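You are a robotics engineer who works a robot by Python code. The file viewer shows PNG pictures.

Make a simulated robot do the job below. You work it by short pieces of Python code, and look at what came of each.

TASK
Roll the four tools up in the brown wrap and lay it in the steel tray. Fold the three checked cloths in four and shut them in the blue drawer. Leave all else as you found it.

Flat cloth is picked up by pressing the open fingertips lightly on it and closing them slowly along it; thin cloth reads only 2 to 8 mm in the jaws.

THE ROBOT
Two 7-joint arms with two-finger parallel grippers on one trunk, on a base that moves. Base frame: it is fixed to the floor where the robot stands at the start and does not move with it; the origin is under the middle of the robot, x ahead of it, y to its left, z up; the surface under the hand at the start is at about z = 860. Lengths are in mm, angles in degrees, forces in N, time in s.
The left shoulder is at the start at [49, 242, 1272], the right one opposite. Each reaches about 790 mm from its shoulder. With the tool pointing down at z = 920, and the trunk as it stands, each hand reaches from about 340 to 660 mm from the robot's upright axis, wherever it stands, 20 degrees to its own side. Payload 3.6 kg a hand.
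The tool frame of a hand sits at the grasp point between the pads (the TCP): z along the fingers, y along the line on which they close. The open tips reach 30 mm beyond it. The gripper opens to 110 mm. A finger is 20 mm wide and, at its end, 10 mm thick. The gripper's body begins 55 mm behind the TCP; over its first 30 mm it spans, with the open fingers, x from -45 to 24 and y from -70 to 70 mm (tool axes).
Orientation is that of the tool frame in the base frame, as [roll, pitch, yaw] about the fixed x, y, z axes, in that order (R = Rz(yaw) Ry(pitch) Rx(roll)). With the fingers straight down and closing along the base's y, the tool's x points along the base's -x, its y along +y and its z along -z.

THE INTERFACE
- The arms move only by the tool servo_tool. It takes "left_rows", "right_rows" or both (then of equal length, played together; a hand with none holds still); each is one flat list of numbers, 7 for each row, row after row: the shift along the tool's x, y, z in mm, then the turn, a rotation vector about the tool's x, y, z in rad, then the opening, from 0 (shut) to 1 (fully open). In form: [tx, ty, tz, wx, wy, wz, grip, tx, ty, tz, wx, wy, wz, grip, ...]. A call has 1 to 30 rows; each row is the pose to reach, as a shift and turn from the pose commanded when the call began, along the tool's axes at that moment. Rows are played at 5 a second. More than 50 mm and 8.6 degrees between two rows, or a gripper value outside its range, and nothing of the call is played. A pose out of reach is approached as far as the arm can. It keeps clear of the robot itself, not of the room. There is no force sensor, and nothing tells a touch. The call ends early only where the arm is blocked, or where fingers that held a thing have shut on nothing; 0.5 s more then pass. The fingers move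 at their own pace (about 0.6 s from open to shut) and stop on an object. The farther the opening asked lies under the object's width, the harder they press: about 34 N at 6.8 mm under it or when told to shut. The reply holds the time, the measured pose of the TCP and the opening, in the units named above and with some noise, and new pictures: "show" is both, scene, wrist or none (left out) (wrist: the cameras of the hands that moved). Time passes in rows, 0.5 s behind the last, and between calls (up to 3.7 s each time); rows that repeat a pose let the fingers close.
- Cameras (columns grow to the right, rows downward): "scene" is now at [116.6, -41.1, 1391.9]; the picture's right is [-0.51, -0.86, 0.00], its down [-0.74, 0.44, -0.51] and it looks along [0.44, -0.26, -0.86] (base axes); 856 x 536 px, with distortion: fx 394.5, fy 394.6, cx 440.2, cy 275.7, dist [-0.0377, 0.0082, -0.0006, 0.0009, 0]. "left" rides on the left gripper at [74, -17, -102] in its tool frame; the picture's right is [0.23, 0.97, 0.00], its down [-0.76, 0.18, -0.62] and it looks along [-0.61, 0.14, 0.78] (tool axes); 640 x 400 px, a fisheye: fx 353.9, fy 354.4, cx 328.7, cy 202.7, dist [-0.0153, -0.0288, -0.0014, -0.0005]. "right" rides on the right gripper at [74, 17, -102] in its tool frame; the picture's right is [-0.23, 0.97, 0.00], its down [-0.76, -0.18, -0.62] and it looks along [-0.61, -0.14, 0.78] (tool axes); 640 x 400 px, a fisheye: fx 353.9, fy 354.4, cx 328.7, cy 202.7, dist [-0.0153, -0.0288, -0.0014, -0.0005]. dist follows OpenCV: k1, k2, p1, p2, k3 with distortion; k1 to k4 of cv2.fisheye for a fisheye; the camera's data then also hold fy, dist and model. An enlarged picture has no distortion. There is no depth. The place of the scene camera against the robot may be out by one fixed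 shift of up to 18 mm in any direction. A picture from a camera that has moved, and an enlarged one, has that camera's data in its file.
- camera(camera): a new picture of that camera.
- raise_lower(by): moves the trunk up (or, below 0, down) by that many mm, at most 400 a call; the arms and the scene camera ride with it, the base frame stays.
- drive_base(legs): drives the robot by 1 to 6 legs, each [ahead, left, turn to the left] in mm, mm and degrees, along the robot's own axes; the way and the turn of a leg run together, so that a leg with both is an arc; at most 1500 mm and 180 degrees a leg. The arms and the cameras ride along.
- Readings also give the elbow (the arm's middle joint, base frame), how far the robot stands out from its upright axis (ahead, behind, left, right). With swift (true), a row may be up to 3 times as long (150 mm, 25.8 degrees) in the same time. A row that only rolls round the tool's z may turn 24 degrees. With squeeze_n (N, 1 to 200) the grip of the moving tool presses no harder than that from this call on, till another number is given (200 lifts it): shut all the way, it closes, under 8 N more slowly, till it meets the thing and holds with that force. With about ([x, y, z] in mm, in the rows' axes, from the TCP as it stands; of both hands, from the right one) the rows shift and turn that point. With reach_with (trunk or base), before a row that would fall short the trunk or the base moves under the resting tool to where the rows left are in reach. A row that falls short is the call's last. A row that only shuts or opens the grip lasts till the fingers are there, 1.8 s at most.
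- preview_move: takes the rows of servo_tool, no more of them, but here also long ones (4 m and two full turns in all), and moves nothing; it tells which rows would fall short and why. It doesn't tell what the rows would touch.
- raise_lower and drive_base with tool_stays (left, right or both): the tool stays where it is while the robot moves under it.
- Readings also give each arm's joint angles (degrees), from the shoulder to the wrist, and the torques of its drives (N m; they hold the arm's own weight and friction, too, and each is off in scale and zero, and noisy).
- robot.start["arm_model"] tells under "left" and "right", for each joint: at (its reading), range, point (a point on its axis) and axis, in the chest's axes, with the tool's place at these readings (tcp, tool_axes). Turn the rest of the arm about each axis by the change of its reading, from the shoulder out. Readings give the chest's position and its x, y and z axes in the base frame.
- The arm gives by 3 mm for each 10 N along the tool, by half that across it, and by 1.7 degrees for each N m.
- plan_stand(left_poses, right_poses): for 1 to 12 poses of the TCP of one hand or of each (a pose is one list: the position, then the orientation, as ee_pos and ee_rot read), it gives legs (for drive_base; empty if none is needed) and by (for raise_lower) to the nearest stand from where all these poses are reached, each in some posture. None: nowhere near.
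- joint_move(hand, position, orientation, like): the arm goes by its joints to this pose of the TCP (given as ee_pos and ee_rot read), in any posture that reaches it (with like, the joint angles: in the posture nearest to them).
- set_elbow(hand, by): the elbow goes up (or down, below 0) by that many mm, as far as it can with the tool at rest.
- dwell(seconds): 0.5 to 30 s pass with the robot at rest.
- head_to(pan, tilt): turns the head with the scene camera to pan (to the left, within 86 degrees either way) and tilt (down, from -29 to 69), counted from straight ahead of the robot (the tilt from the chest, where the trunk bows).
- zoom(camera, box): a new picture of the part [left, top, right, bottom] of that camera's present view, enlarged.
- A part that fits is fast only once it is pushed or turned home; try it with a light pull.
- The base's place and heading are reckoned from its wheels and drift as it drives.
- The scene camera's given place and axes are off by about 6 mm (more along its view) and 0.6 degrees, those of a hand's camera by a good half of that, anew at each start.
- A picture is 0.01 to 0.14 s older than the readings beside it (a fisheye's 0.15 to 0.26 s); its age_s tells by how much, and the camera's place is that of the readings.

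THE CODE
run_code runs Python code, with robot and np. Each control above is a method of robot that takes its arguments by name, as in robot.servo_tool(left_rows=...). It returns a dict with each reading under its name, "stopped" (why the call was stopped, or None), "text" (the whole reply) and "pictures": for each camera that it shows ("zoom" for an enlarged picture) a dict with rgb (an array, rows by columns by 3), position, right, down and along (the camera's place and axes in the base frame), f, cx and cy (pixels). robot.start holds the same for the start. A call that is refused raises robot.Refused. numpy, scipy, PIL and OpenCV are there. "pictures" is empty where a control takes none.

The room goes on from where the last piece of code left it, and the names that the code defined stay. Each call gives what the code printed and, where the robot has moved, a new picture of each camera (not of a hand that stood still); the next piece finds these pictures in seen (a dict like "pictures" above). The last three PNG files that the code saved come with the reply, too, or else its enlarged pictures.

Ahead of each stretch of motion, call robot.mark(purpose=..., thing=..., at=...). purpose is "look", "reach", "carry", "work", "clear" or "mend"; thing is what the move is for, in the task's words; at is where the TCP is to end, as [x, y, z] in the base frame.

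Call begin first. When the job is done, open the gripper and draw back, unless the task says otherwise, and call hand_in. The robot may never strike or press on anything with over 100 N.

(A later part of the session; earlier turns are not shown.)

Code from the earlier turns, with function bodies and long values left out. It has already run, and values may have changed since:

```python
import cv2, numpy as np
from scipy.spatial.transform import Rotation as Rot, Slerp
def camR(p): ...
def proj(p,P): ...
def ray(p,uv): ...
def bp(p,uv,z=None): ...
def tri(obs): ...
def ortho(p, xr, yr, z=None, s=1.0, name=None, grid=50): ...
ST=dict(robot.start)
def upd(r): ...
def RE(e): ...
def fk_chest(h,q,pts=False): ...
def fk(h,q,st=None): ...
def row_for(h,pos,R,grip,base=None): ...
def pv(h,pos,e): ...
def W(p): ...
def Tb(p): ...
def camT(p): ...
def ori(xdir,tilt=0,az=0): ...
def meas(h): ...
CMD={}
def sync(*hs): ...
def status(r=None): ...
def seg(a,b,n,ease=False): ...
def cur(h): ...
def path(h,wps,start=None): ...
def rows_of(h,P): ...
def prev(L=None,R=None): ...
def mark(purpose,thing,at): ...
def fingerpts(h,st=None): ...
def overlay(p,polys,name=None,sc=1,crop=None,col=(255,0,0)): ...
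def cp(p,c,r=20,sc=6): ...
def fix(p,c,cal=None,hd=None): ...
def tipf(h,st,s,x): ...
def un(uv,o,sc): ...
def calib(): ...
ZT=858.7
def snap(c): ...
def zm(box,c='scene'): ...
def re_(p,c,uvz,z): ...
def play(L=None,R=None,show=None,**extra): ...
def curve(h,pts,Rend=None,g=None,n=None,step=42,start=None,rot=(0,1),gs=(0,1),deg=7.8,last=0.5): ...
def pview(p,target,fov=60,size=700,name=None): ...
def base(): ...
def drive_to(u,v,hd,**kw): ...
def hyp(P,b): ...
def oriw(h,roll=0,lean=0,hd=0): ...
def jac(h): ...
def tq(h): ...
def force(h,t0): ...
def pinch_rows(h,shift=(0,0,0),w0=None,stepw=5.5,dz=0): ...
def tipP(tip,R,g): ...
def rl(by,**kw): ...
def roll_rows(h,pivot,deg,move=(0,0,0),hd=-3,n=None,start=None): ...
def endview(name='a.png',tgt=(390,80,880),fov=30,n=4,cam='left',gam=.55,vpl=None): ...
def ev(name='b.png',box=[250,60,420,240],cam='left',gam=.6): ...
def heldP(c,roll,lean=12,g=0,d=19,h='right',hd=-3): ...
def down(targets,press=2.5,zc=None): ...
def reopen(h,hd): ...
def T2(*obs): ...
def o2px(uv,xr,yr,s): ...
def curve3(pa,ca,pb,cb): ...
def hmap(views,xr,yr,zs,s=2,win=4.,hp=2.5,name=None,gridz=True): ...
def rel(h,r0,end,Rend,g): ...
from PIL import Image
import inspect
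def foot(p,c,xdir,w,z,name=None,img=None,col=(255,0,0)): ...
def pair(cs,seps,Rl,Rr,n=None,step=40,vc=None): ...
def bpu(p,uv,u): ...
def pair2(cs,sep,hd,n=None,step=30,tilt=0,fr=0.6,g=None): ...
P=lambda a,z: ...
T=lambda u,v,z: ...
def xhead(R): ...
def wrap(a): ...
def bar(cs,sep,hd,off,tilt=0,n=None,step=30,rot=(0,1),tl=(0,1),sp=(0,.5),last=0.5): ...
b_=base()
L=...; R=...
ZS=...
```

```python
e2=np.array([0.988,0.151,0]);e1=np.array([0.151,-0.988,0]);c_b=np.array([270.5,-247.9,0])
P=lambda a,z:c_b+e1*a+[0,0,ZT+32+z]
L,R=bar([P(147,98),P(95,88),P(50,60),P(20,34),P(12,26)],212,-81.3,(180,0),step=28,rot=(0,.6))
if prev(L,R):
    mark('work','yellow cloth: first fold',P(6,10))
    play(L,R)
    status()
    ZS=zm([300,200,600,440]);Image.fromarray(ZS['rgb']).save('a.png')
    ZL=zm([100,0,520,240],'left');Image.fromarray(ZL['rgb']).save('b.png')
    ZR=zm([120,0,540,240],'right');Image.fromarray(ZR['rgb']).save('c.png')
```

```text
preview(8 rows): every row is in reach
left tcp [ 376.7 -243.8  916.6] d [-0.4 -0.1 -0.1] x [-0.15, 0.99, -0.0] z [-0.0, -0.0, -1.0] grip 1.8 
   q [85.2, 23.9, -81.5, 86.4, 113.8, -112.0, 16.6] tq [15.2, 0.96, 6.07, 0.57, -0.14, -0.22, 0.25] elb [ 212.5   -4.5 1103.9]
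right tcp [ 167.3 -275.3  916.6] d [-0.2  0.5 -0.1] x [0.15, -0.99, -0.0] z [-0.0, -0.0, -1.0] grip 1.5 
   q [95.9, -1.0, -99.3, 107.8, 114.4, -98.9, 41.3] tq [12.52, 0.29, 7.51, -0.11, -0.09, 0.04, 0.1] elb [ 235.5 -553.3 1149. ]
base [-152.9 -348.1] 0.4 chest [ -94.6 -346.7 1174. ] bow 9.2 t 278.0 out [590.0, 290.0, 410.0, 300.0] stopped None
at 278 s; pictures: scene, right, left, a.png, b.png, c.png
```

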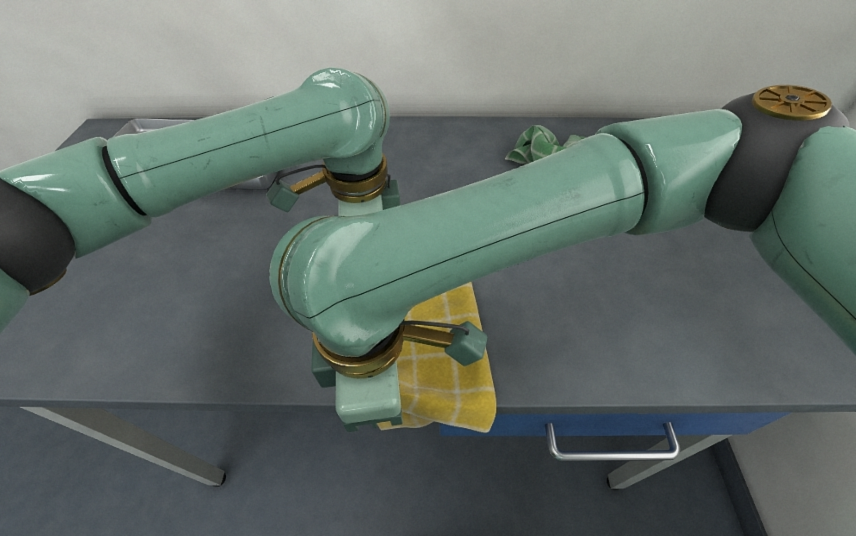

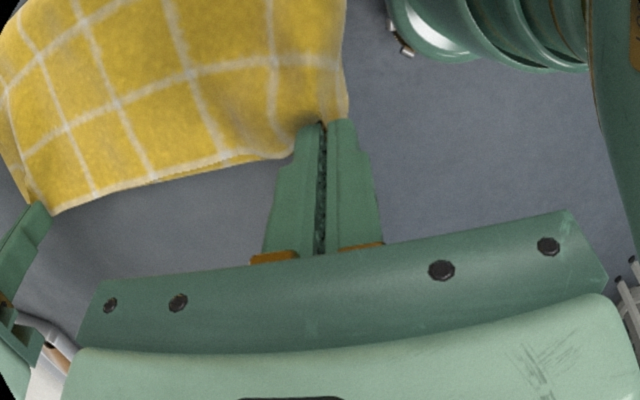

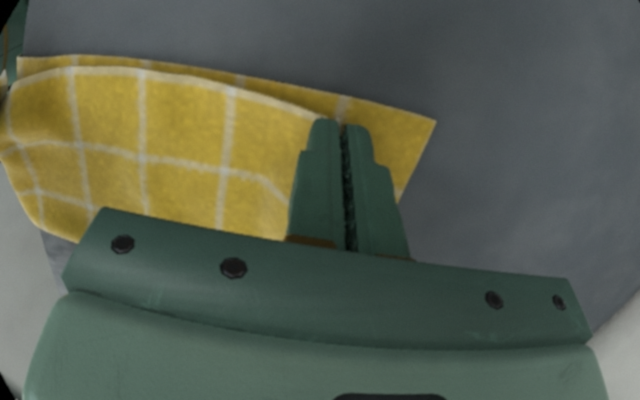

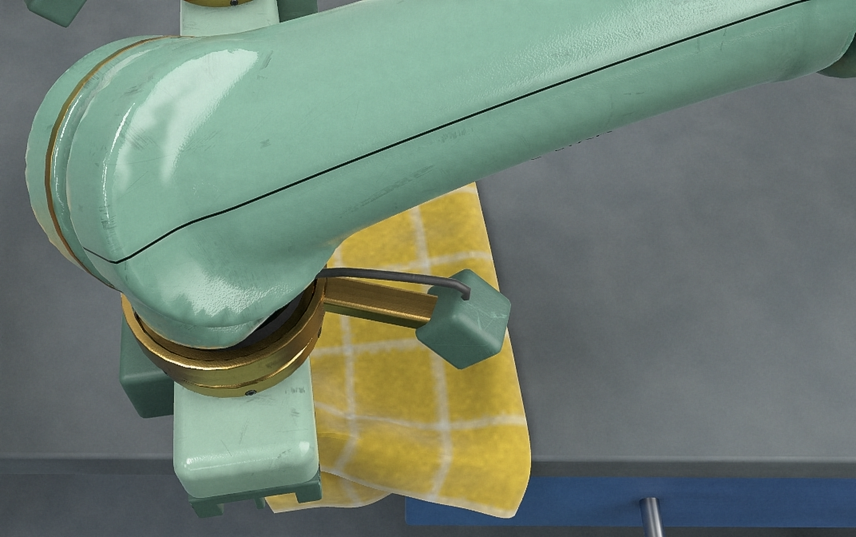

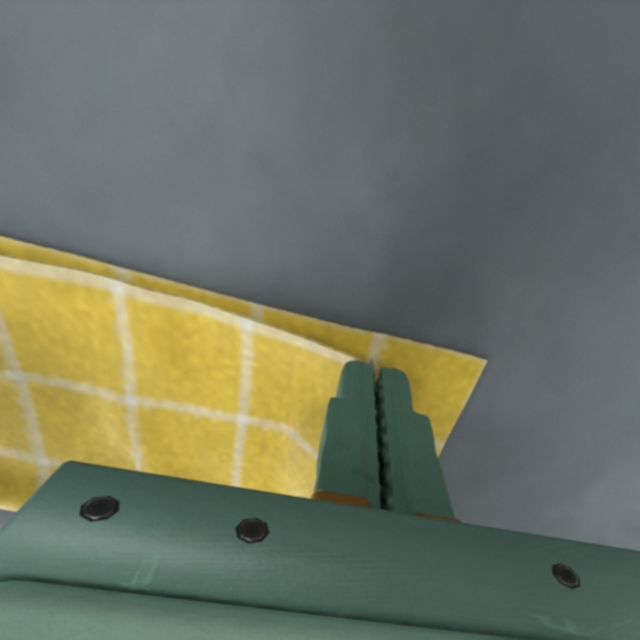

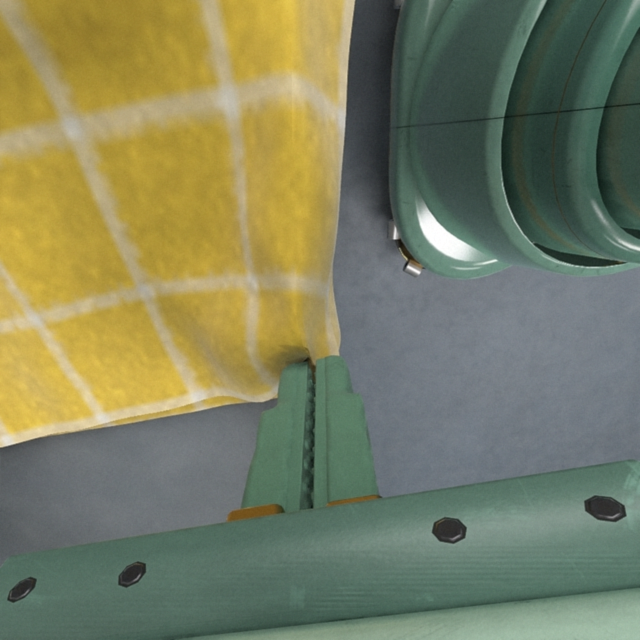

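```python
print('B',bp(ZL,(487,360),ZT+3).round(1),'l1',bp(ZL,(380,333),ZT+3).round(1),'l2',bp(ZL,(258,302),ZT+3).round(1),'l3',bp(ZL,(124,268),ZT+3).round(1))
for uv in [(340,353),(248,319),(118,281)]: print('top',[bp(ZL,uv,zz).round(0) for zz in (866,876,886)])
print('hem3',T2((ZL,(118,283)),(ZR,(102,420))))
PL=snap('left');PR=snap('right')
print('hem4',T2((PL,(70,68)),(PR,(218,163))),'hem3',T2((PL,(142,70)),(PR,(153,181))),'hem2',T2((PL,(232,87)),(PR,(95,197))))
Image.fromarray(np.vstack([PL['rgb'],PR['rgb']])).save('a.png')
```

```text
B [ 422.9 -222.9  861.7] l1 [ 375.4 -229.1  861.7] l2 [ 326.  -235.4  861.7] l3 [ 276.9 -241.6  861.7]
top [array([ 363., -242.,  866.]), array([ 362., -237.,  876.]), array([ 360., -233.,  886.])]
top [array([ 324., -242.,  866.]), array([ 326., -237.,  876.]), array([ 327., -233.,  886.])]
top [array([ 277., -245.,  866.]), array([ 281., -241.,  876.]), array([ 286., -236.,  886.])]
hem3 ([274.1, -248.9, 860.0], np.float64(0.0))
hem4 ([227.2, -255.9, 864.1], np.float64(0.9)) hem3 ([274.1, -247.7, 861.5], np.float64(0.3)) hem2 ([323.7, -242.2, 864.6], np.float64(0.2))
at 278 s; pictures: a.png
```

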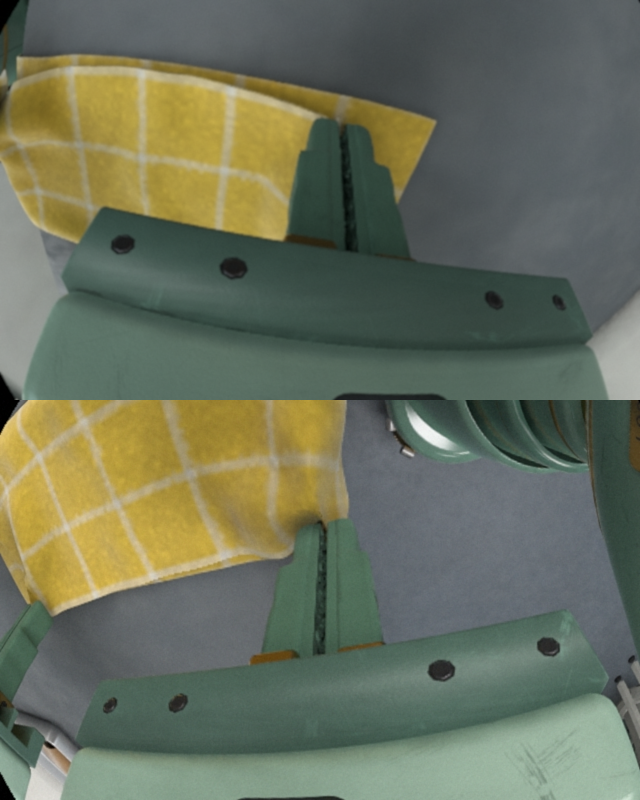

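```python
mark('work','yellow cloth: first fold',(272,-253,914))
pl=CMD['left'][0]-e1*8+e2*2+[0,0,-2];pr=CMD['right'][0]-e1*7+[0,0,-4]
L=path('left',[(pl,None,0,-2)]);R=path('right',[(pr,None,0,-2)])
play(L,R)
mark('clear','yellow cloth',(300,-240,1000))
L=path('left',[(pl+e2*4,None,14,-1),(pl+e2*13,None,30,-1),(pl+e2*14+[0,0,8],None,32,-1),(pl+e2*14+[0,0,40],None,40,-1)])
R=path('right',[(pr-e2*4,None,14,-1),(pr-e2*11,None,28,-1),(pr-e2*12+[0,0,8],None,30,-1),(pr-e2*12+[0,0,40],None,36,-1)])
R+=curve('right',[(175,-330,1000),(260,-580,1000)],ori(225),g=36,start=R[-1])
L+=curve('left',[(370,-235,990),(280,-238,990)],oriw('left',-25,0,8),g=50,start=L[-1],n=len(R)-4)
if prev(L,R):
    play(L,R)
    mark('reach','yellow cloth: its short end',(150,-340,880))
    drive_to(-265,-450,0)
    status()
    ZS=zm([230,180,530,400]);Image.fromarray(ZS['rgb']).save('a.png')
```

```text
preview(13 rows): every row is in reach
left tcp [ 166.3 -339.1  990.1] d [0. 0. 0.] x [-0.14, 0.99, -0.0] z [0.42, 0.06, -0.91] grip 50.5 
   q [96.3, 32.9, -89.3, 129.0, 103.7, -119.1, 52.7] tq [10.95, 1.63, 5.75, 0.15, -0.69, -0.38, 0.26] elb [  87.9  -60.5 1160. ]
right tcp [ 145.7 -681.  1000.3] d [0. 0. 0.] x [-0.71, -0.71, -0.0] z [0.0, 0.0, -1.0] grip 35.5 
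   q [111.4, 56.5, -100.9, 123.7, 127.7, -103.5, 53.9] tq [11.24, -0.66, 6.89, -1.85, 0.08, -0.03, 0.04] elb [   3.7 -932.8 1209. ]
base [-265.6 -446.1] 0.1 chest [-209.  -447.3 1175.4] bow 9.1 t 284.3 out [480.0, 280.0, 440.0, 550.0] stopped None
at 284 s; pictures: scene, right, left, a.png
```

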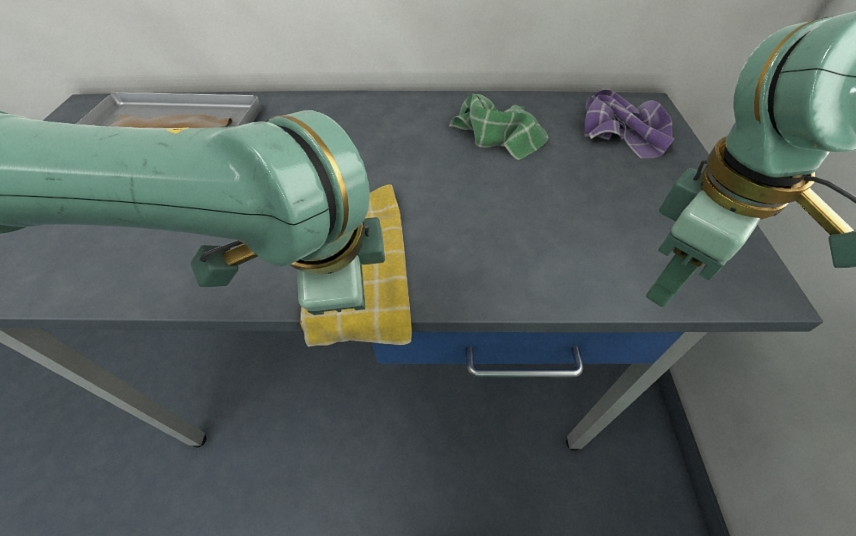

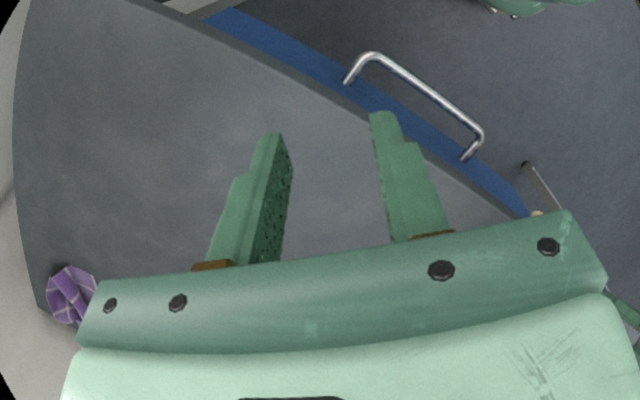

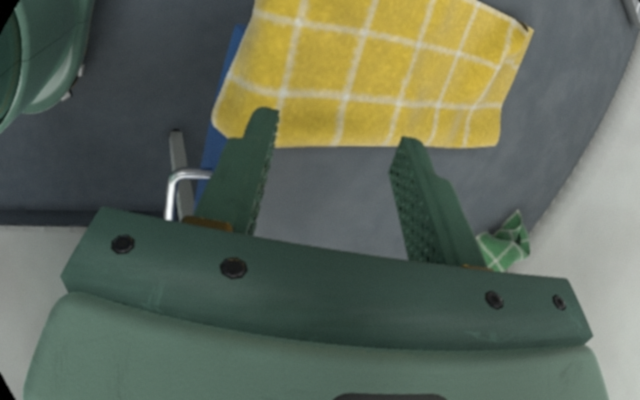

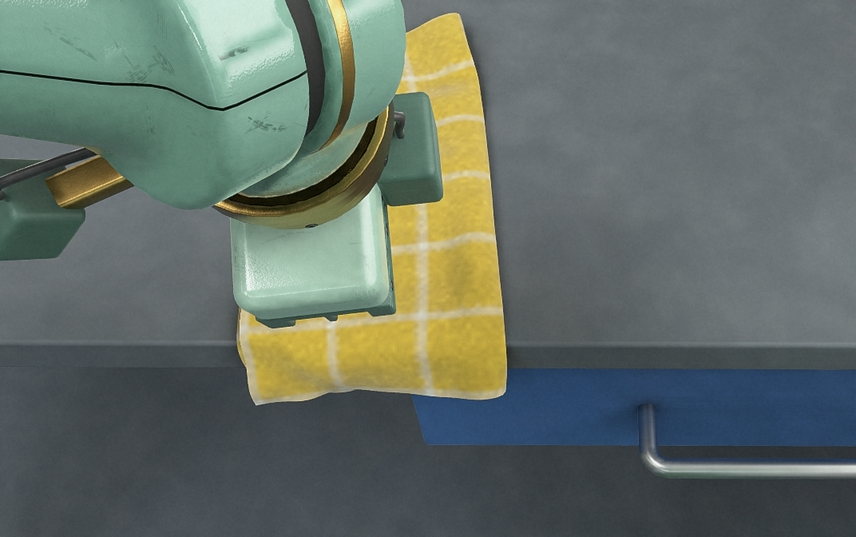

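```python
ZL=zm([180,0,580,200],'left');Image.fromarray(ZL['rgb']).save('a.png')
a=zm([285,290,435,385]);Image.fromarray(a['rgb']).save('b.png')
c=zm([440,0,570,110],'left');Image.fromarray(c['rgb']).save('c.png')
```

```text
at 284 s; pictures: a.png, b.png, c.png
```

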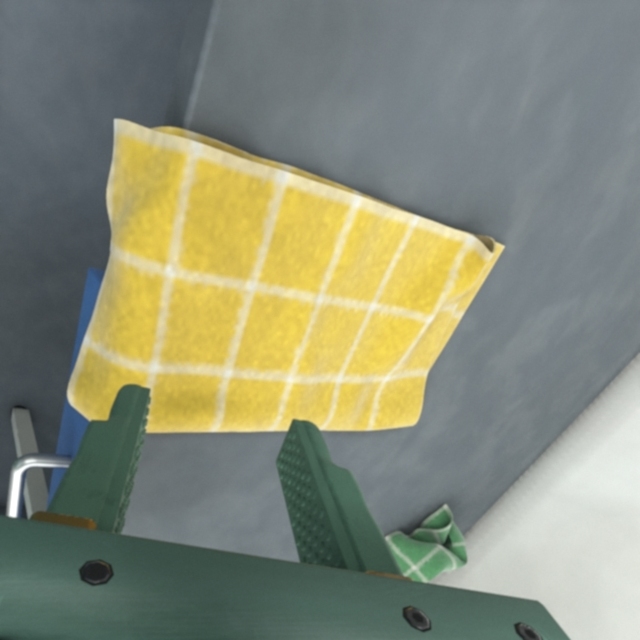

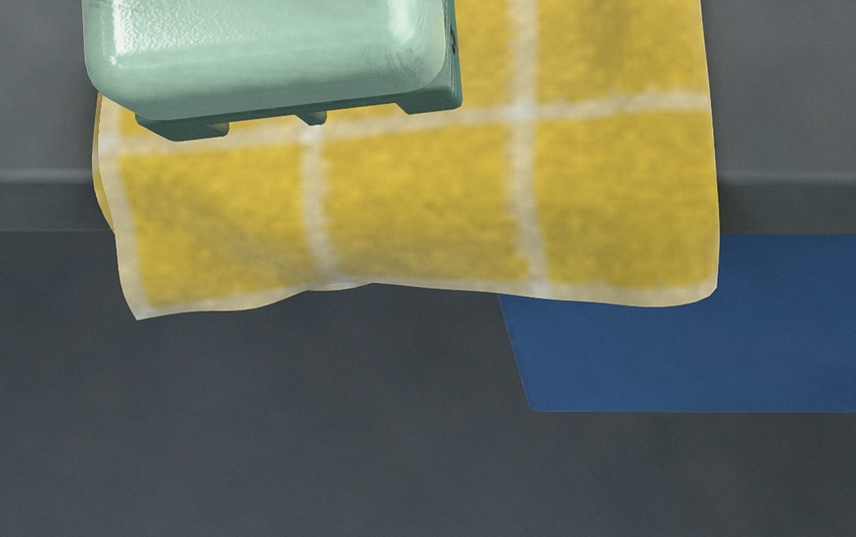

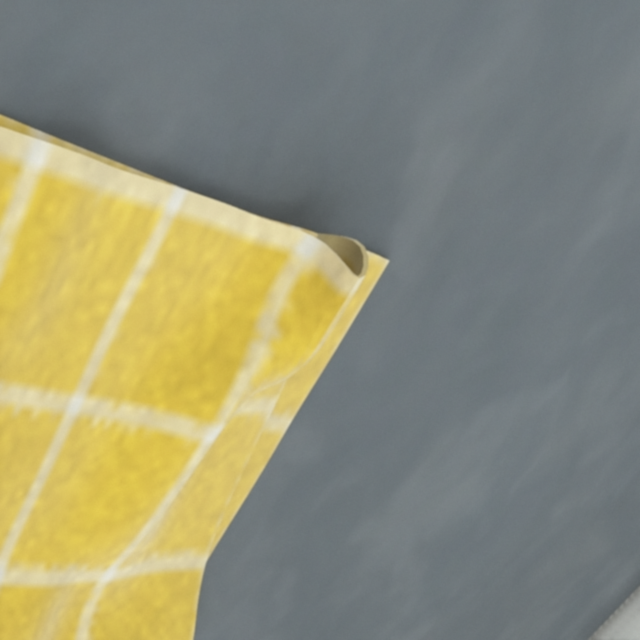

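```python
for nm,s,l in [('C',(137,319),(115,120)),('r1 end',(335,283),(113,252)),('r2 end',(540,297),(86,342)),('r1c5',(312,135),(170,271)),('r2c5',(523,110),(153,367)),('hem c5',(108,146),(194,147))]:
    print(nm,T2((a,s),(ZL,l)))
print('table edge',bp(a,(40,178),ZT).round(1),bp(a,(800,180),ZT).round(1),bp(ZL,(186,115),ZT).round(1),bp(ZL,(213,5),ZT).round(1))
print('far',bp(ZL,(504,246),ZT+3).round(0),bp(ZL,(418,424),ZT+8).round(0),'c3',bp(ZL,(356,201),ZT+5).round(0),bp(ZL,(279,430),ZT+10).round(0))
print('crease near',bp(a,(716,290),ZT+5).round(0))
```

```text
C ([159.4, -255.8, 818.7], np.float64(0.6))
r1 end ([165.2, -307.1, 829.7], np.float64(2.6))
r2 end ([159.9, -357.7, 831.1], np.float64(2.1))
r1c5 ([186.9, -303.6, 861.2], np.float64(1.2))
r2c5 ([192.0, -353.9, 863.2], np.float64(0.7))
hem c5 ([183.9, -254.6, 860.1], np.float64(0.3))
table edge [ 175.5 -239.5  858.7] [ 173.9 -420.8  858.7] [ 177.7 -246.4  858.7] [ 177.7 -214.1  858.7]
far [ 427. -220.  862.] [ 468. -360.  867.] c3 [ 280. -242.  864.] [ 303. -382.  869.]
crease near [ 142. -402.  864.]
at 284 s; pictures: none, as the robot has not moved
```

```python
Rh=oriw('left',-90,0,8)
print(Rh.as_matrix().round(2))
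pre=tipP((138,-327,845),Rh,0)[0]
L=curve('left',[(120,-335,950),(100,-332,880),pre],Rh,g=70,step=30,rot=(0,.9))
test=path('left',[(tipP((173,-322,869),Rh,0)[0],Rh,24)],start=L[-1])
test+=[tipP((150,-325,1010),oriw('left',-20,0,8),0),tipP((230,-313,970),oriw('left',5,0,8),0),tipP((290,-305,880),oriw('left',25,0,8),0)]
prev(L+test)
```

```text
[[-0.1  0.   1. ]
 [ 1.  -0.   0.1]
 [ 0.   1.  -0. ]]
preview(15 rows): left hand would fall short: row 5, 6, 7, 8, 9, 10, 11, 12, 13 (row 5: the arm would meet the robot's body; short by 15.0 mm and 6.0 degrees; another posture of the arm reaches the last pose)
at 284 s; pictures: scene
```

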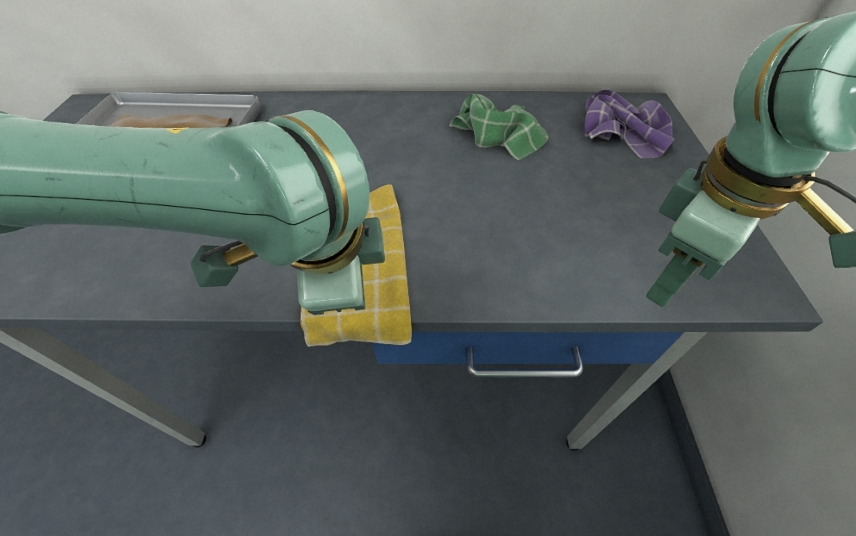

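```python
def ride(h,b):
    c=base();D=Rot.from_euler('z',b[2]-c[2],degrees=True);p,R,g=cur(h)
    return (D.apply(p-[c[0],c[1],0])+[b[0],b[1],0],D*R,g)
def chain(start,poses,deg=8,step=45):
    return path('left',[(p,R,g*110,step,deg) for p,R,g in poses],start=start)
for b_ in [(-266,-560,0),(-300,-540,0),(-320,-500,0),(-340,-450,0),(-320,-560,0),(-300,-560,-10)]:
    st=ride('left',b_)
    Lq=curve('left',[(120,-335,950),(100,-332,880),pre],Rh,g=70,step=40,rot=(0,.9),start=st)
    Lq+=chain(Lq[-1],test[-4:])
    print(b_,end=' ');prev(hyp(Lq,b_))
```

```text
(-266, -560, 0) preview(27 rows): left hand would fall short: row 3, 4, 5, 6, 7, 8, 9, 10, 11, 12, 13, 14, 15, 16, 17, 18, 19, 20 (row 3: joint 4 at its end (1 is at the shoulder); short by 16.0 mm and 5.0 degrees; another posture of the arm reaches the last pose)
(-300, -540, 0) preview(27 rows): left hand would fall short: row 4, 5, 6, 7, 27 (row 4: joint 4 at its end (1 is at the shoulder); short by 16.0 mm and 5.0 degrees; the last pose is in reach with the trunk moved by -150.0 mm)
(-320, -500, 0) preview(27 rows): left hand would fall short: row 27 (row 27: the arm is stretched; short by 25.0 mm and 4.0 degrees; the last pose is in reach with the trunk moved by -200.0 mm)
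(-340, -450, 0) preview(27 rows): left hand would fall short: row 26, 27 (row 26: the arm is stretched; short by 6.0 mm and 1.0 degrees; the last pose is in reach with the trunk moved by -150.0 mm)
(-320, -560, 0) preview(27 rows): left hand would fall short: row 27 (row 27: the arm is stretched; short by 25.0 mm and 4.0 degrees; the last pose is in reach with the trunk moved by -200.0 mm)
(-300, -560, -10) preview(27 rows): left hand would fall short: row 3, 4, 5, 6, 7, 8, 9, 10, 11, 12, 13, 14, 15, 16, 17, 18, 19, 20 (row 3: joint 4 at its end (1 is at the shoulder); short by 26.0 mm and 6.0 degrees; another posture of the arm reaches the last pose)
at 284 s; pictures: scene
```

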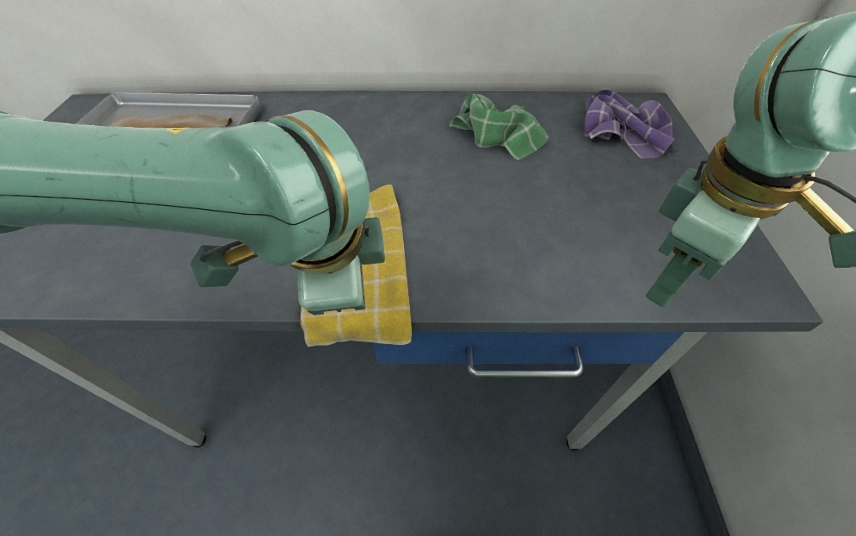

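```python
mark('reach','yellow cloth: its short end',pre)
drive_to(-320,-498,0)
L=curve('left',[(112,-345,950),(100,-332,880),pre],Rh,g=70,step=34,rot=(0,.9))
if prev(L):
    play(L);status()
    ZL=zm([160,0,520,260],'left');Image.fromarray(ZL['rgb']).save('a.png')
    ZS=zm([230,200,470,370]);Image.fromarray(ZS['rgb']).save('b.png')
```

```text
preview(10 rows): every row is in reach
left tcp [ 109.1 -330.3  844.5] d [ 0.8  0.9 -0.5] x [-0.14, 0.99, -0.0] z [0.99, 0.14, 0.0] grip 69.5 
   q [60.2, 32.9, -119.7, 113.0, 7.1, -140.2, 80.5] tq [7.59, 2.29, 4.28, 3.16, -1.01, -0.93, 0.2] elb [ -39.1 -108.7  988. ]
right tcp [  91.  -732.3 1000.3] d [ 0.8  0.8 -0.1] x [-0.71, -0.71, -0.0] z [0.0, 0.0, -1.0] grip 35.5 
   q [111.5, 56.5, -100.8, 123.8, 127.8, -103.6, 54.0] tq [10.91, -0.73, 6.81, -1.82, 0.0, 0.0, 0.02] elb [ -50.4 -983.9 1209.2]
base [-321.5 -498.1] 0.2 chest [-263.6 -498.4 1174.8] bow 9.1 t 288.2 out [470.0, 320.0, 460.0, 550.0] stopped None
at 288 s; pictures: scene, right, left, a.png, b.png
```

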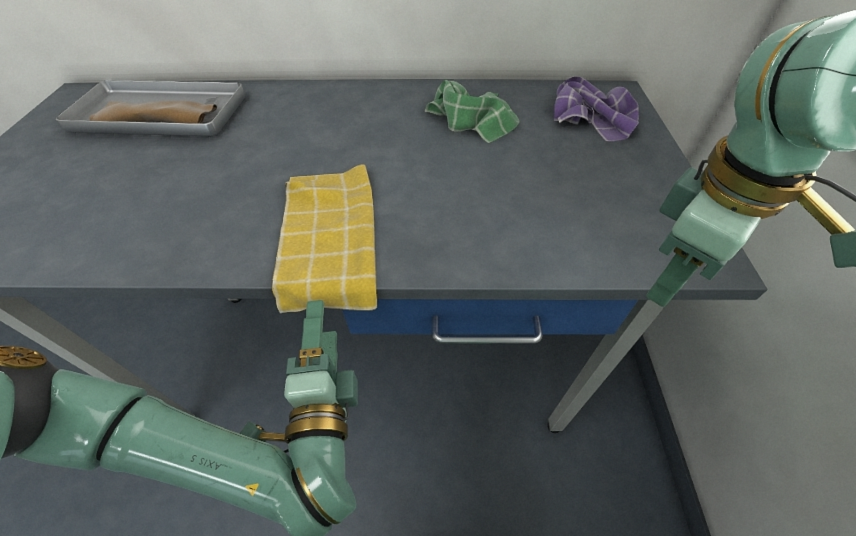

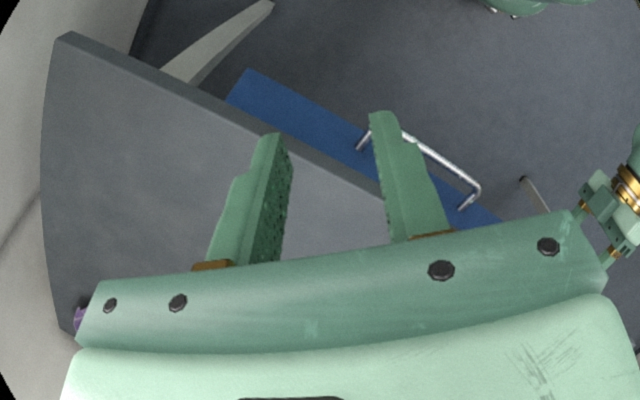

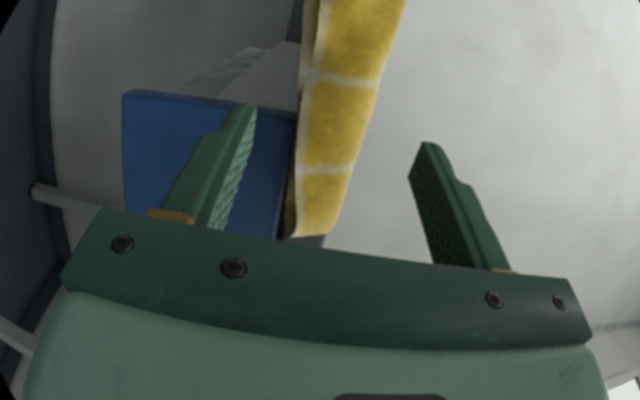

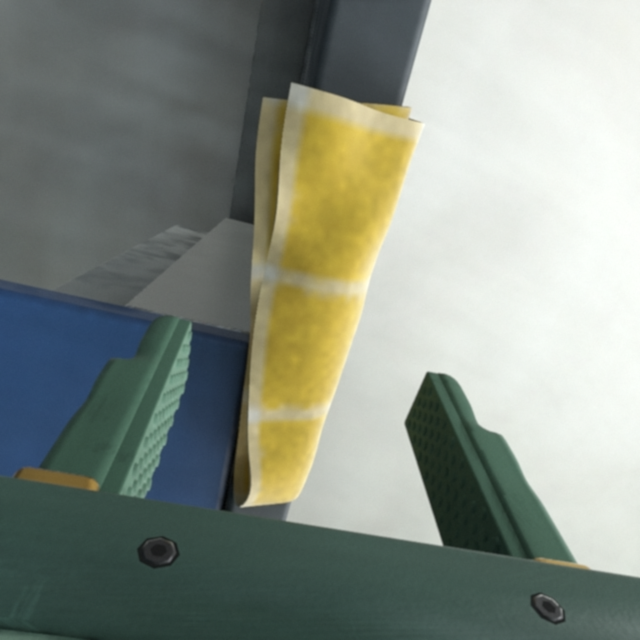

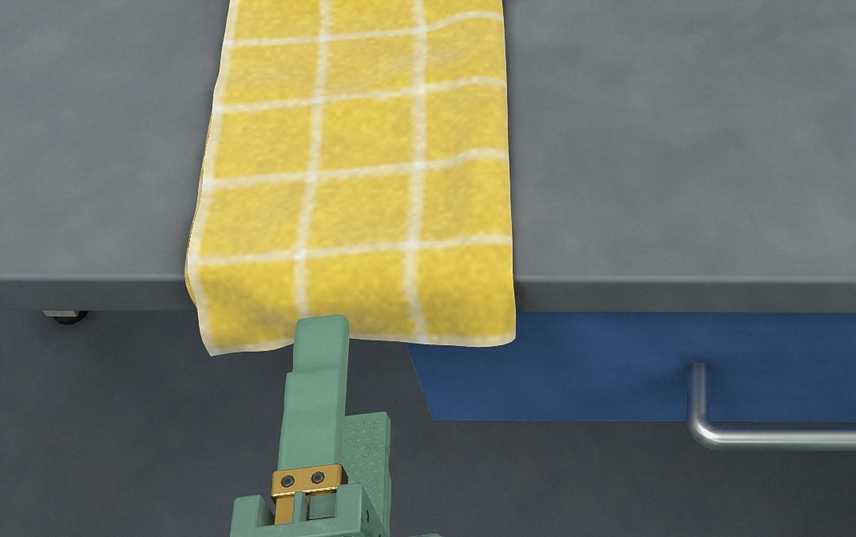

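```python
print('C',T2((ZS,(210,354)),(ZL,(291,84))),'r2',T2((ZS,(420,343)),(ZL,(250,412))),'crease',T2((ZS,(514,340)),(ZL,(243,505))))
def bpv(p,uv,v):
    a=np.array(p['position'],float);b=bp(p,uv,a[2]-50 ) 
    d=b-a;return a+d*(v-a[1])/d[1]
def ray(p,uv):
    a=np.array(p['position'],float)
    for dz in (-50,50):
        b=bp(p,uv,a[2]+dz)
        if np.linalg.norm(proj(p,b[None])[0]-uv)<1 and (b-a)@np.array(p['along'])>0: return a,(b-a)/np.linalg.norm(b-a)
def onplane(p,uv,k,val):
    a,d=ray(p,uv);return (a+d*(val-a[k])/d[k]).round(1)
print('r1 lower',[onplane(ZL,(252,271),1,v) for v in (-306,-309)],'r1 top',[onplane(ZL,(266,274),1,v) for v in (-305,-308)])
print('D',[onplane(ZL,(263,98),1,v) for v in (-256,-260)])
print('table top edge',bp(ZS,(100,277),ZT).round(1),bp(ZS,(600,279),ZT).round(1))
print('slab bottom',onplane(ZS,(150,310),0,176),'drawer corner',T2((ZS,(433,420)),(snap('left'),(123,94))))
print('upper fingertip in scene',bp(ZS,(323,315),890).round(1),'told',meas('left')[0]+Rh.apply([0,45,30]))
print('lower pad tip in scene',bp(ZS,(387,412),810).round(1),'told',meas('left')[0]+Rh.apply([-10,-35,30]))
print('left cam: lower pad tip',proj(ZL,(meas('left')[0]+Rh.apply([10,-34.7,30]))[None]),'upper',proj(ZL,(meas('left')[0]+Rh.apply([10,34.7,30]))[None]))
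```

```text
C ([157.6, -254.6, 823.5], np.float64(1.7)) r2 ([161.0, -352.6, 829.3], np.float64(2.8)) crease ([160.9, -396.4, 833.5], np.float64(3.9))
Traceback (most recent call last):
  File "code145", line 8, in ray
    b=bp(p,uv,a[2]+dz)
  File "code2", line 42, in bp
    d=ray(p,uv);o=np.array(p['position']);t=(z-o[2])/d[:,2]
  File "code145", line 8, in ray
    b=bp(p,uv,a[2]+dz)
  File "code2", line 42, in bp
    d=ray(p,uv);o=np.array(p['position']);t=(z-o[2])/d[:,2]
RecursionError: maximum recursion depth exceeded
at 288 s; pictures: none, as the robot has not moved
```

```python
import linecache
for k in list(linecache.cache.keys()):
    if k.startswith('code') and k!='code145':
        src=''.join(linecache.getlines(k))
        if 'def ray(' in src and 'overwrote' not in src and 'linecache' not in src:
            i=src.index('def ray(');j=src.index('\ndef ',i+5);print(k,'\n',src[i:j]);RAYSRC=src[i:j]
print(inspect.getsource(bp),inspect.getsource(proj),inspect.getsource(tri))
```

```text
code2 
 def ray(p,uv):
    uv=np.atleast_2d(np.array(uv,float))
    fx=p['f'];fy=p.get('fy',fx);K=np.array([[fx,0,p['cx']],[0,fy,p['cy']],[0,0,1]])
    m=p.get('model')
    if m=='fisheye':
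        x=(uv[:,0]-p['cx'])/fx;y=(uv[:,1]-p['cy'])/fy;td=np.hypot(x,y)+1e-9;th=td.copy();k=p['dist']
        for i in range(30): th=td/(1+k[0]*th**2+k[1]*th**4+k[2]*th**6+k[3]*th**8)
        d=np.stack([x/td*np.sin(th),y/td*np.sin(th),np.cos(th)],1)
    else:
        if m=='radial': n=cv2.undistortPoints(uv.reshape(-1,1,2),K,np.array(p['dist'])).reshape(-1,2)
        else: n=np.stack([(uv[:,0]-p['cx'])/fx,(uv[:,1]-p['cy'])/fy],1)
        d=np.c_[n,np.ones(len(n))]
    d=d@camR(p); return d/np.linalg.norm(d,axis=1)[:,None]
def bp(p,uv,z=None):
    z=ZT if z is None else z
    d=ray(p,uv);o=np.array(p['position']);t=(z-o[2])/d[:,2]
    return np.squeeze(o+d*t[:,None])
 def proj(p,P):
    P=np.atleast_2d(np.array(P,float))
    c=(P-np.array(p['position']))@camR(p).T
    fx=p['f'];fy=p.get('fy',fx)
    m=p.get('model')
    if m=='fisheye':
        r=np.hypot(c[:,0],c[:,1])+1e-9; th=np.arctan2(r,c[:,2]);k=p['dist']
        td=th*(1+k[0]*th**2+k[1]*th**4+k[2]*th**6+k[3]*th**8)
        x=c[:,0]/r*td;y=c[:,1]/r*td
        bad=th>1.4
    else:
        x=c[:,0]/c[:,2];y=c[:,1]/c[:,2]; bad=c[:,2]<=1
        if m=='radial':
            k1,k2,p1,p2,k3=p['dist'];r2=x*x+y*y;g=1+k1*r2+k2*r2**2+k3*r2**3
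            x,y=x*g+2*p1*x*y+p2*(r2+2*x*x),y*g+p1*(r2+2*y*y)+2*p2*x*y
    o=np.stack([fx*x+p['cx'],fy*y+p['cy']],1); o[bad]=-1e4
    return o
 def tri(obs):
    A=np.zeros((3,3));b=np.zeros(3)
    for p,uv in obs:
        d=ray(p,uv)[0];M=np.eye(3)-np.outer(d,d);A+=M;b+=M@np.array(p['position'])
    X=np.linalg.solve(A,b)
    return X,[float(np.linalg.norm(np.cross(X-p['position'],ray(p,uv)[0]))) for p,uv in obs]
at 288 s; pictures: none, as the robot has not moved
```

```python
exec(RAYSRC)
def onplane(p,uv,k,val):
    a=np.array(p['position'],float);d=ray(p,uv)[0];return (a+d*(val-a[k])/d[k]).round(1)
print('r1 lower',[onplane(ZL,(252,271),1,v) for v in (-304,-308)],'r1 top',[onplane(ZL,(266,274),1,v) for v in (-304,-308)])
print('D',[onplane(ZL,(263,98),1,v) for v in (-254,-258)])
print('table top edge',bp(ZS,(100,277),ZT).round(1),bp(ZS,(600,279),ZT).round(1))
print('slab bottom',onplane(ZS,(150,310),0,176),'drawer corner',T2((ZS,(433,420)),(snap('left'),(123,94))))
print('upper fingertip in scene',bp(ZS,(323,315),890).round(1),'told',meas('left')[0]+Rh.apply([0,45,30]))
print('lower pad tip in scene',bp(ZS,(387,412),810).round(1),'told',meas('left')[0]+Rh.apply([-10,-35,30]))
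print('left cam: lower pad tip',proj(ZL,(meas('left')[0]+Rh.apply([10,-34.7,30]))[None]),'upper',proj(ZL,(meas('left')[0]+Rh.apply([10,34.7,30]))[None]))
```

```text
r1 lower [array([ 175.9, -304. ,  822.3]), array([ 198.5, -308. ,  822. ])] r1 top [array([ 176.4, -304. ,  827.2]), array([ 199. , -308. ,  827.6])]
D [array([ 194.7, -254. ,  816. ]), array([ 152.4, -258. ,  817.7])]
table top edge [ 176.5 -213.3  858.7] [ 174.1 -440.2  858.7]
slab bottom [ 176.  -226.8  832.9] drawer corner ([184.6, -335.2, 716.8], np.float64(3.8))
upper fingertip in scene [ 133.8 -330.   890. ] told [ 138.8 -326.1  889.5]
lower pad tip in scene [ 133.6 -339.9  810. ] told [ 140.2 -336.   809.5]
left cam: lower pad tip [[195.8 329.3]] upper [[422.9 377.3]]
at 288 s; pictures: none, as the robot has not moved
```

```python
def lowpad(u,v,z,w,R): return (np.array([u,v,z])+R.apply([0,w/2,-30]),R,w/110)
mark('reach','yellow cloth: both layers of its short end',(146,-327,868))
L=[lowpad(u,-323+(u-176)*0.14,z,w,Rh) for u,z,w in [(158,810,70),(178,811,70),(178,818,66),(177,824,61),(171,831,55),(164,839,48),(157,849,40),(154,857,32),(163,857,29),(172,857,26),(176,857,26)]]
if prev(L):
    play(L);status()
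    ZL=zm([200,0,480,240],'left');Image.fromarray(ZL['rgb']).save('a.png')
    ZS=zm([230,200,470,370]);Image.fromarray(ZS['rgb']).save('b.png')
```

```text
preview(11 rows): every row is in reach
left tcp [ 146.4 -326.6  869.9] d [ 0.1  0.6 -0.1] x [-0.14, 0.99, 0.0] z [0.99, 0.14, -0.0] grip 25.8 
   q [67.3, 33.9, -119.4, 114.1, 8.8, -133.8, 76.5] tq [9.72, 2.01, 4.29, 2.24, -0.87, -0.63, 0.14] elb [ -20.  -103.1 1015.9]
right tcp [  90.5 -732.3 1000.3] d [ 0.4  0.8 -0.1] x [-0.71, -0.71, -0.0] z [0.0, 0.0, -1.0] grip 35.5 
   q [111.5, 56.5, -100.9, 123.7, 127.8, -103.6, 54.0] tq [11.43, -1.04, 7.13, -1.82, 0.05, -0.01, 0.05] elb [ -50.4 -983.9 1209.2]
base [-321.5 -498.1] 0.2 chest [-264.1 -498.4 1175. ] bow 9.1 t 290.7 out [500.0, 320.0, 470.0, 550.0] stopped None
at 291 s; pictures: scene, left, a.png, b.png
```

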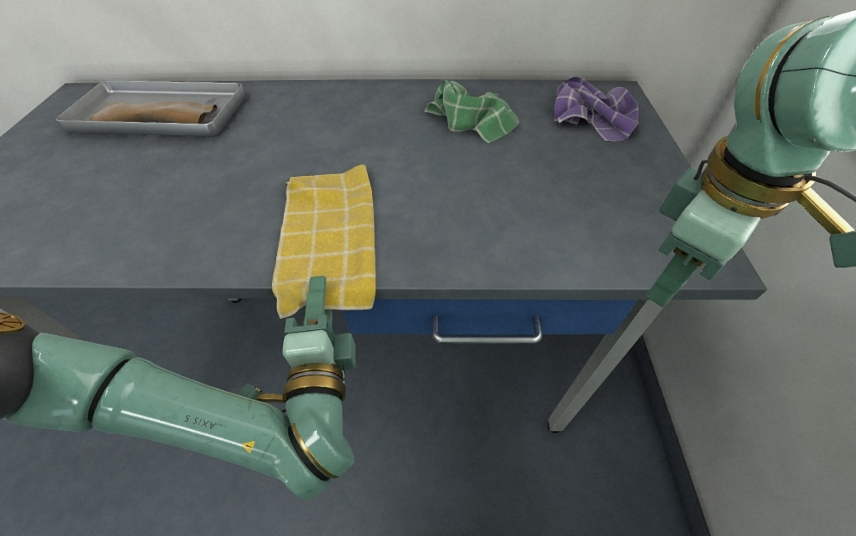

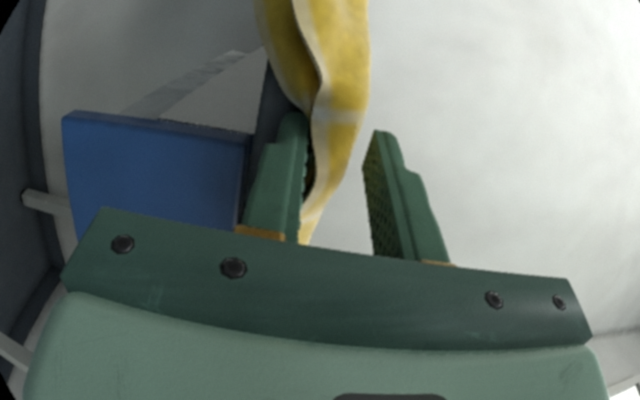

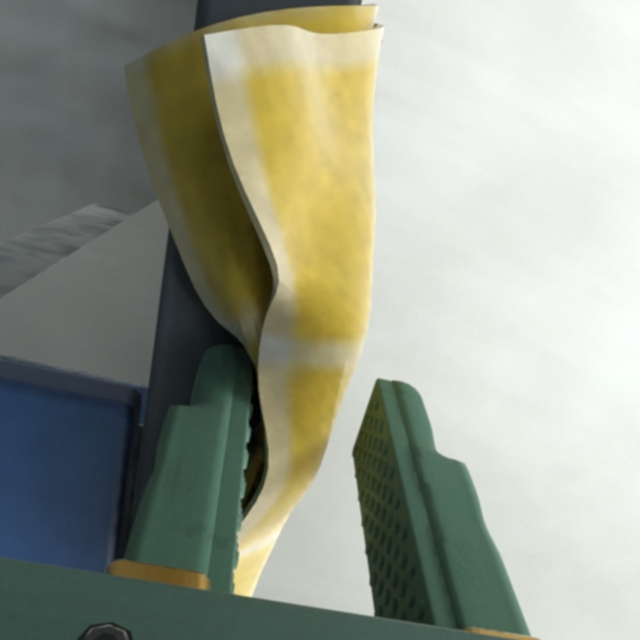

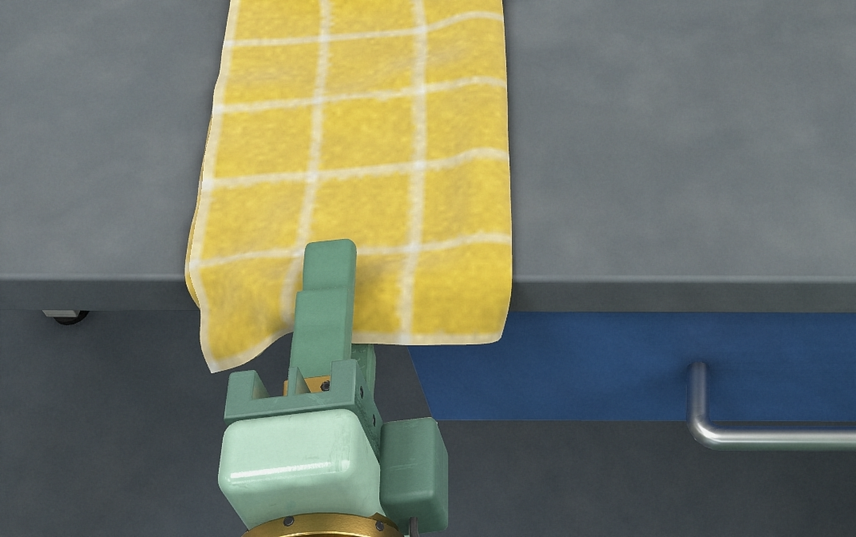

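```python
L=[lowpad(172,-323.5,857,16,Rh),lowpad(170,-324,857.5,6,Rh)]
L+=[(L[-1][0]+[0,0,-1],Rh,0)]*3
play(L);print('grip',ST['left_grip_width'])
mark('work','yellow cloth: second fold',(148,-328,1030))
ax=lambda u:-324+(u-170)*0.13
TP=lambda u,z,r:tipP((u,ax(u),z),oriw('left',r,0,7.5),0)
L=[TP(*q) for q in [(169,868,-85),(166,884,-78),(162,902,-71),(158,920,-64),(154,938,-56),(151,955,-48),(149,970,-40),(149,983,-32),(150,994,-24),(153,1002,-17)]]
if ST['left_grip_width']>1 and prev(L):
    play(L);status()
    ZL=zm([120,0,560,260],'left');Image.fromarray(ZL['rgb']).save('a.png')
    ZS=zm([200,170,470,370]);Image.fromarray(ZS['rgb']).save('b.png')
```

```text
grip 3.0
preview(10 rows): every row is in reach
left tcp [ 144.5 -326.7 1029.9] d [ 0.2  0.6 -0.8] x [-0.13, 0.99, -0.0] z [0.29, 0.04, -0.96] grip 3.0 
   q [101.5, 44.2, -85.2, 121.6, 115.3, -113.6, 31.2] tq [11.09, 1.73, 6.62, -0.55, -0.51, -0.19, 0.27] elb [  -1.6  -59.4 1186. ]
right tcp [  91.  -732.3 1000.1] d [ 0.8  0.8 -0.3] x [-0.71, -0.71, -0.0] z [0.0, 0.0, -1.0] grip 35.5 
   q [111.2, 56.5, -100.9, 123.7, 127.6, -103.4, 53.9] tq [11.43, -0.67, 7.15, -2.01, 0.05, -0.01, 0.08] elb [ -51.7 -983.7 1208.9]
base [-321.5 -498.1] 0.2 chest [-263.8 -498.6 1176.1] bow 9.1 t 294.9 out [500.0, 320.0, 500.0, 550.0] stopped None
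at 296 s; pictures: scene, left, a.png, b.png
```

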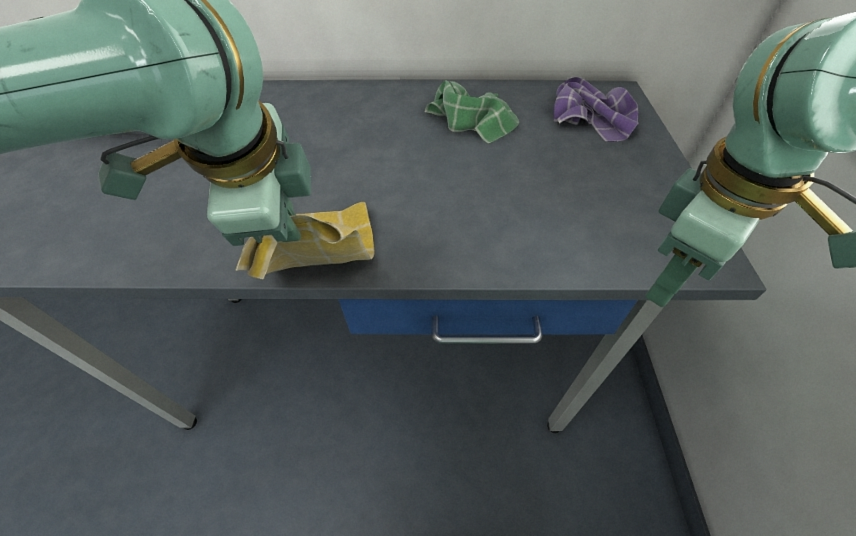

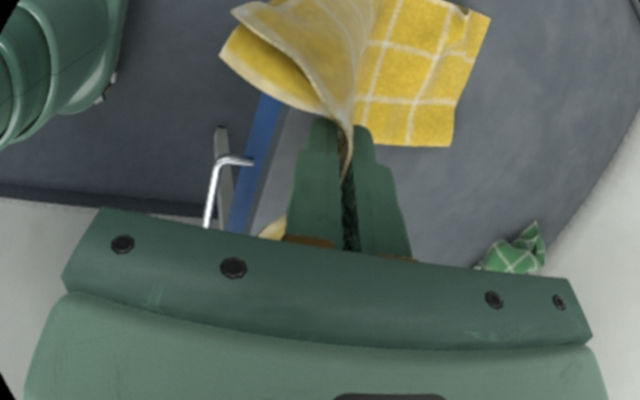

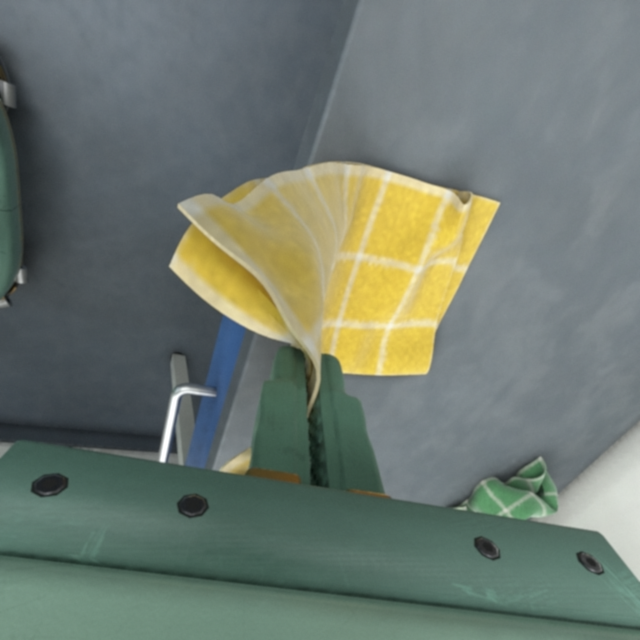

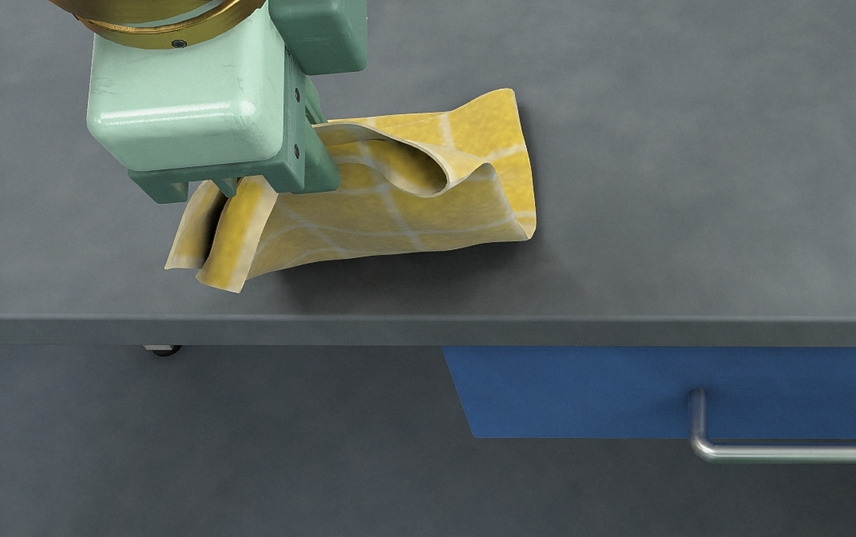

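```python
print('B',bp(ZL,(500,202),ZT+3).round(0),'crease',T2((ZL,(429,374)),(ZS,(513,89))),'r1 end',bp(ZL,(463,271),ZT+4).round(0),'r2 end',bp(ZL,(436,324),ZT+5).round(0))
print('hem c2',bp(ZL,(388,174),ZT+5).round(0),'hem c3',bp(ZL,(349,165),ZT+12).round(0),'edge',bp(ZL,(345,40),ZT).round(0))
print('bend',[bp(ZS,(531,239),zz).round(0) for zz in (870,890,910)])
```

```text
B [ 327. -230.  862.] crease ([347.8, -368.6, 870.6], np.float64(3.3)) r1 end [ 329. -280.  863.] r2 end [ 333. -325.  864.]
hem c2 [ 229. -245.  864.] hem c3 [ 198. -250.  871.] edge [ 177. -203.  859.]
bend [array([ 220., -392.,  870.]), array([ 203., -396.,  890.]), array([ 187., -401.,  910.])]
at 296 s; pictures: none, as the robot has not moved
```

```python
mark('work','yellow cloth: second fold',(275,-308,912))
ax=lambda u:-326+(u-153)*0.14
L=[TP(*q) for q in [(135,1003,-19),(113,1002,-20),(118,996,-17),(140,986,-12),(168,973,-6),(196,956,0),(222,936,5),(244,916,9),(258,902,12)]]
if prev(L):
    play(L);status()
    ZL=zm([120,0,560,260],'left');Image.fromarray(ZL['rgb']).save('a.png')
    ZS=zm([200,170,470,370]);Image.fromarray(ZS['rgb']).save('b.png')
```

```text
preview(9 rows): every row is in reach
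left tcp [ 264.7 -310.1  931. ] d [ 0.5  0.4 -0.3] x [-0.13, 0.99, -0.01] z [-0.2, -0.03, -0.98] grip 3.0 
   q [90.5, 22.9, -84.3, 58.4, 130.5, -118.8, -7.0] tq [16.27, 2.02, 5.73, 0.55, -0.24, -0.12, 0.29] elb [  50.8 -161.5 1132.1]
right tcp [  91.  -732.3 1000.1] d [ 0.8  0.8 -0.3] x [-0.71, -0.71, -0.0] z [0.0, 0.0, -1.0] grip 35.5 
   q [111.3, 56.5, -100.9, 123.7, 127.6, -103.5, 53.9] tq [11.32, -0.21, 6.86, -2.16, 0.06, 0.07, -0.02] elb [ -51.7 -983.7 1208.9]
base [-321.5 -498.1] 0.2 chest [-263.8 -498.6 1176.1] bow 9.1 t 298.4 out [680.0, 320.0, 400.0, 550.0] stopped None
at 298 s; pictures: scene, left, a.png, b.png
```

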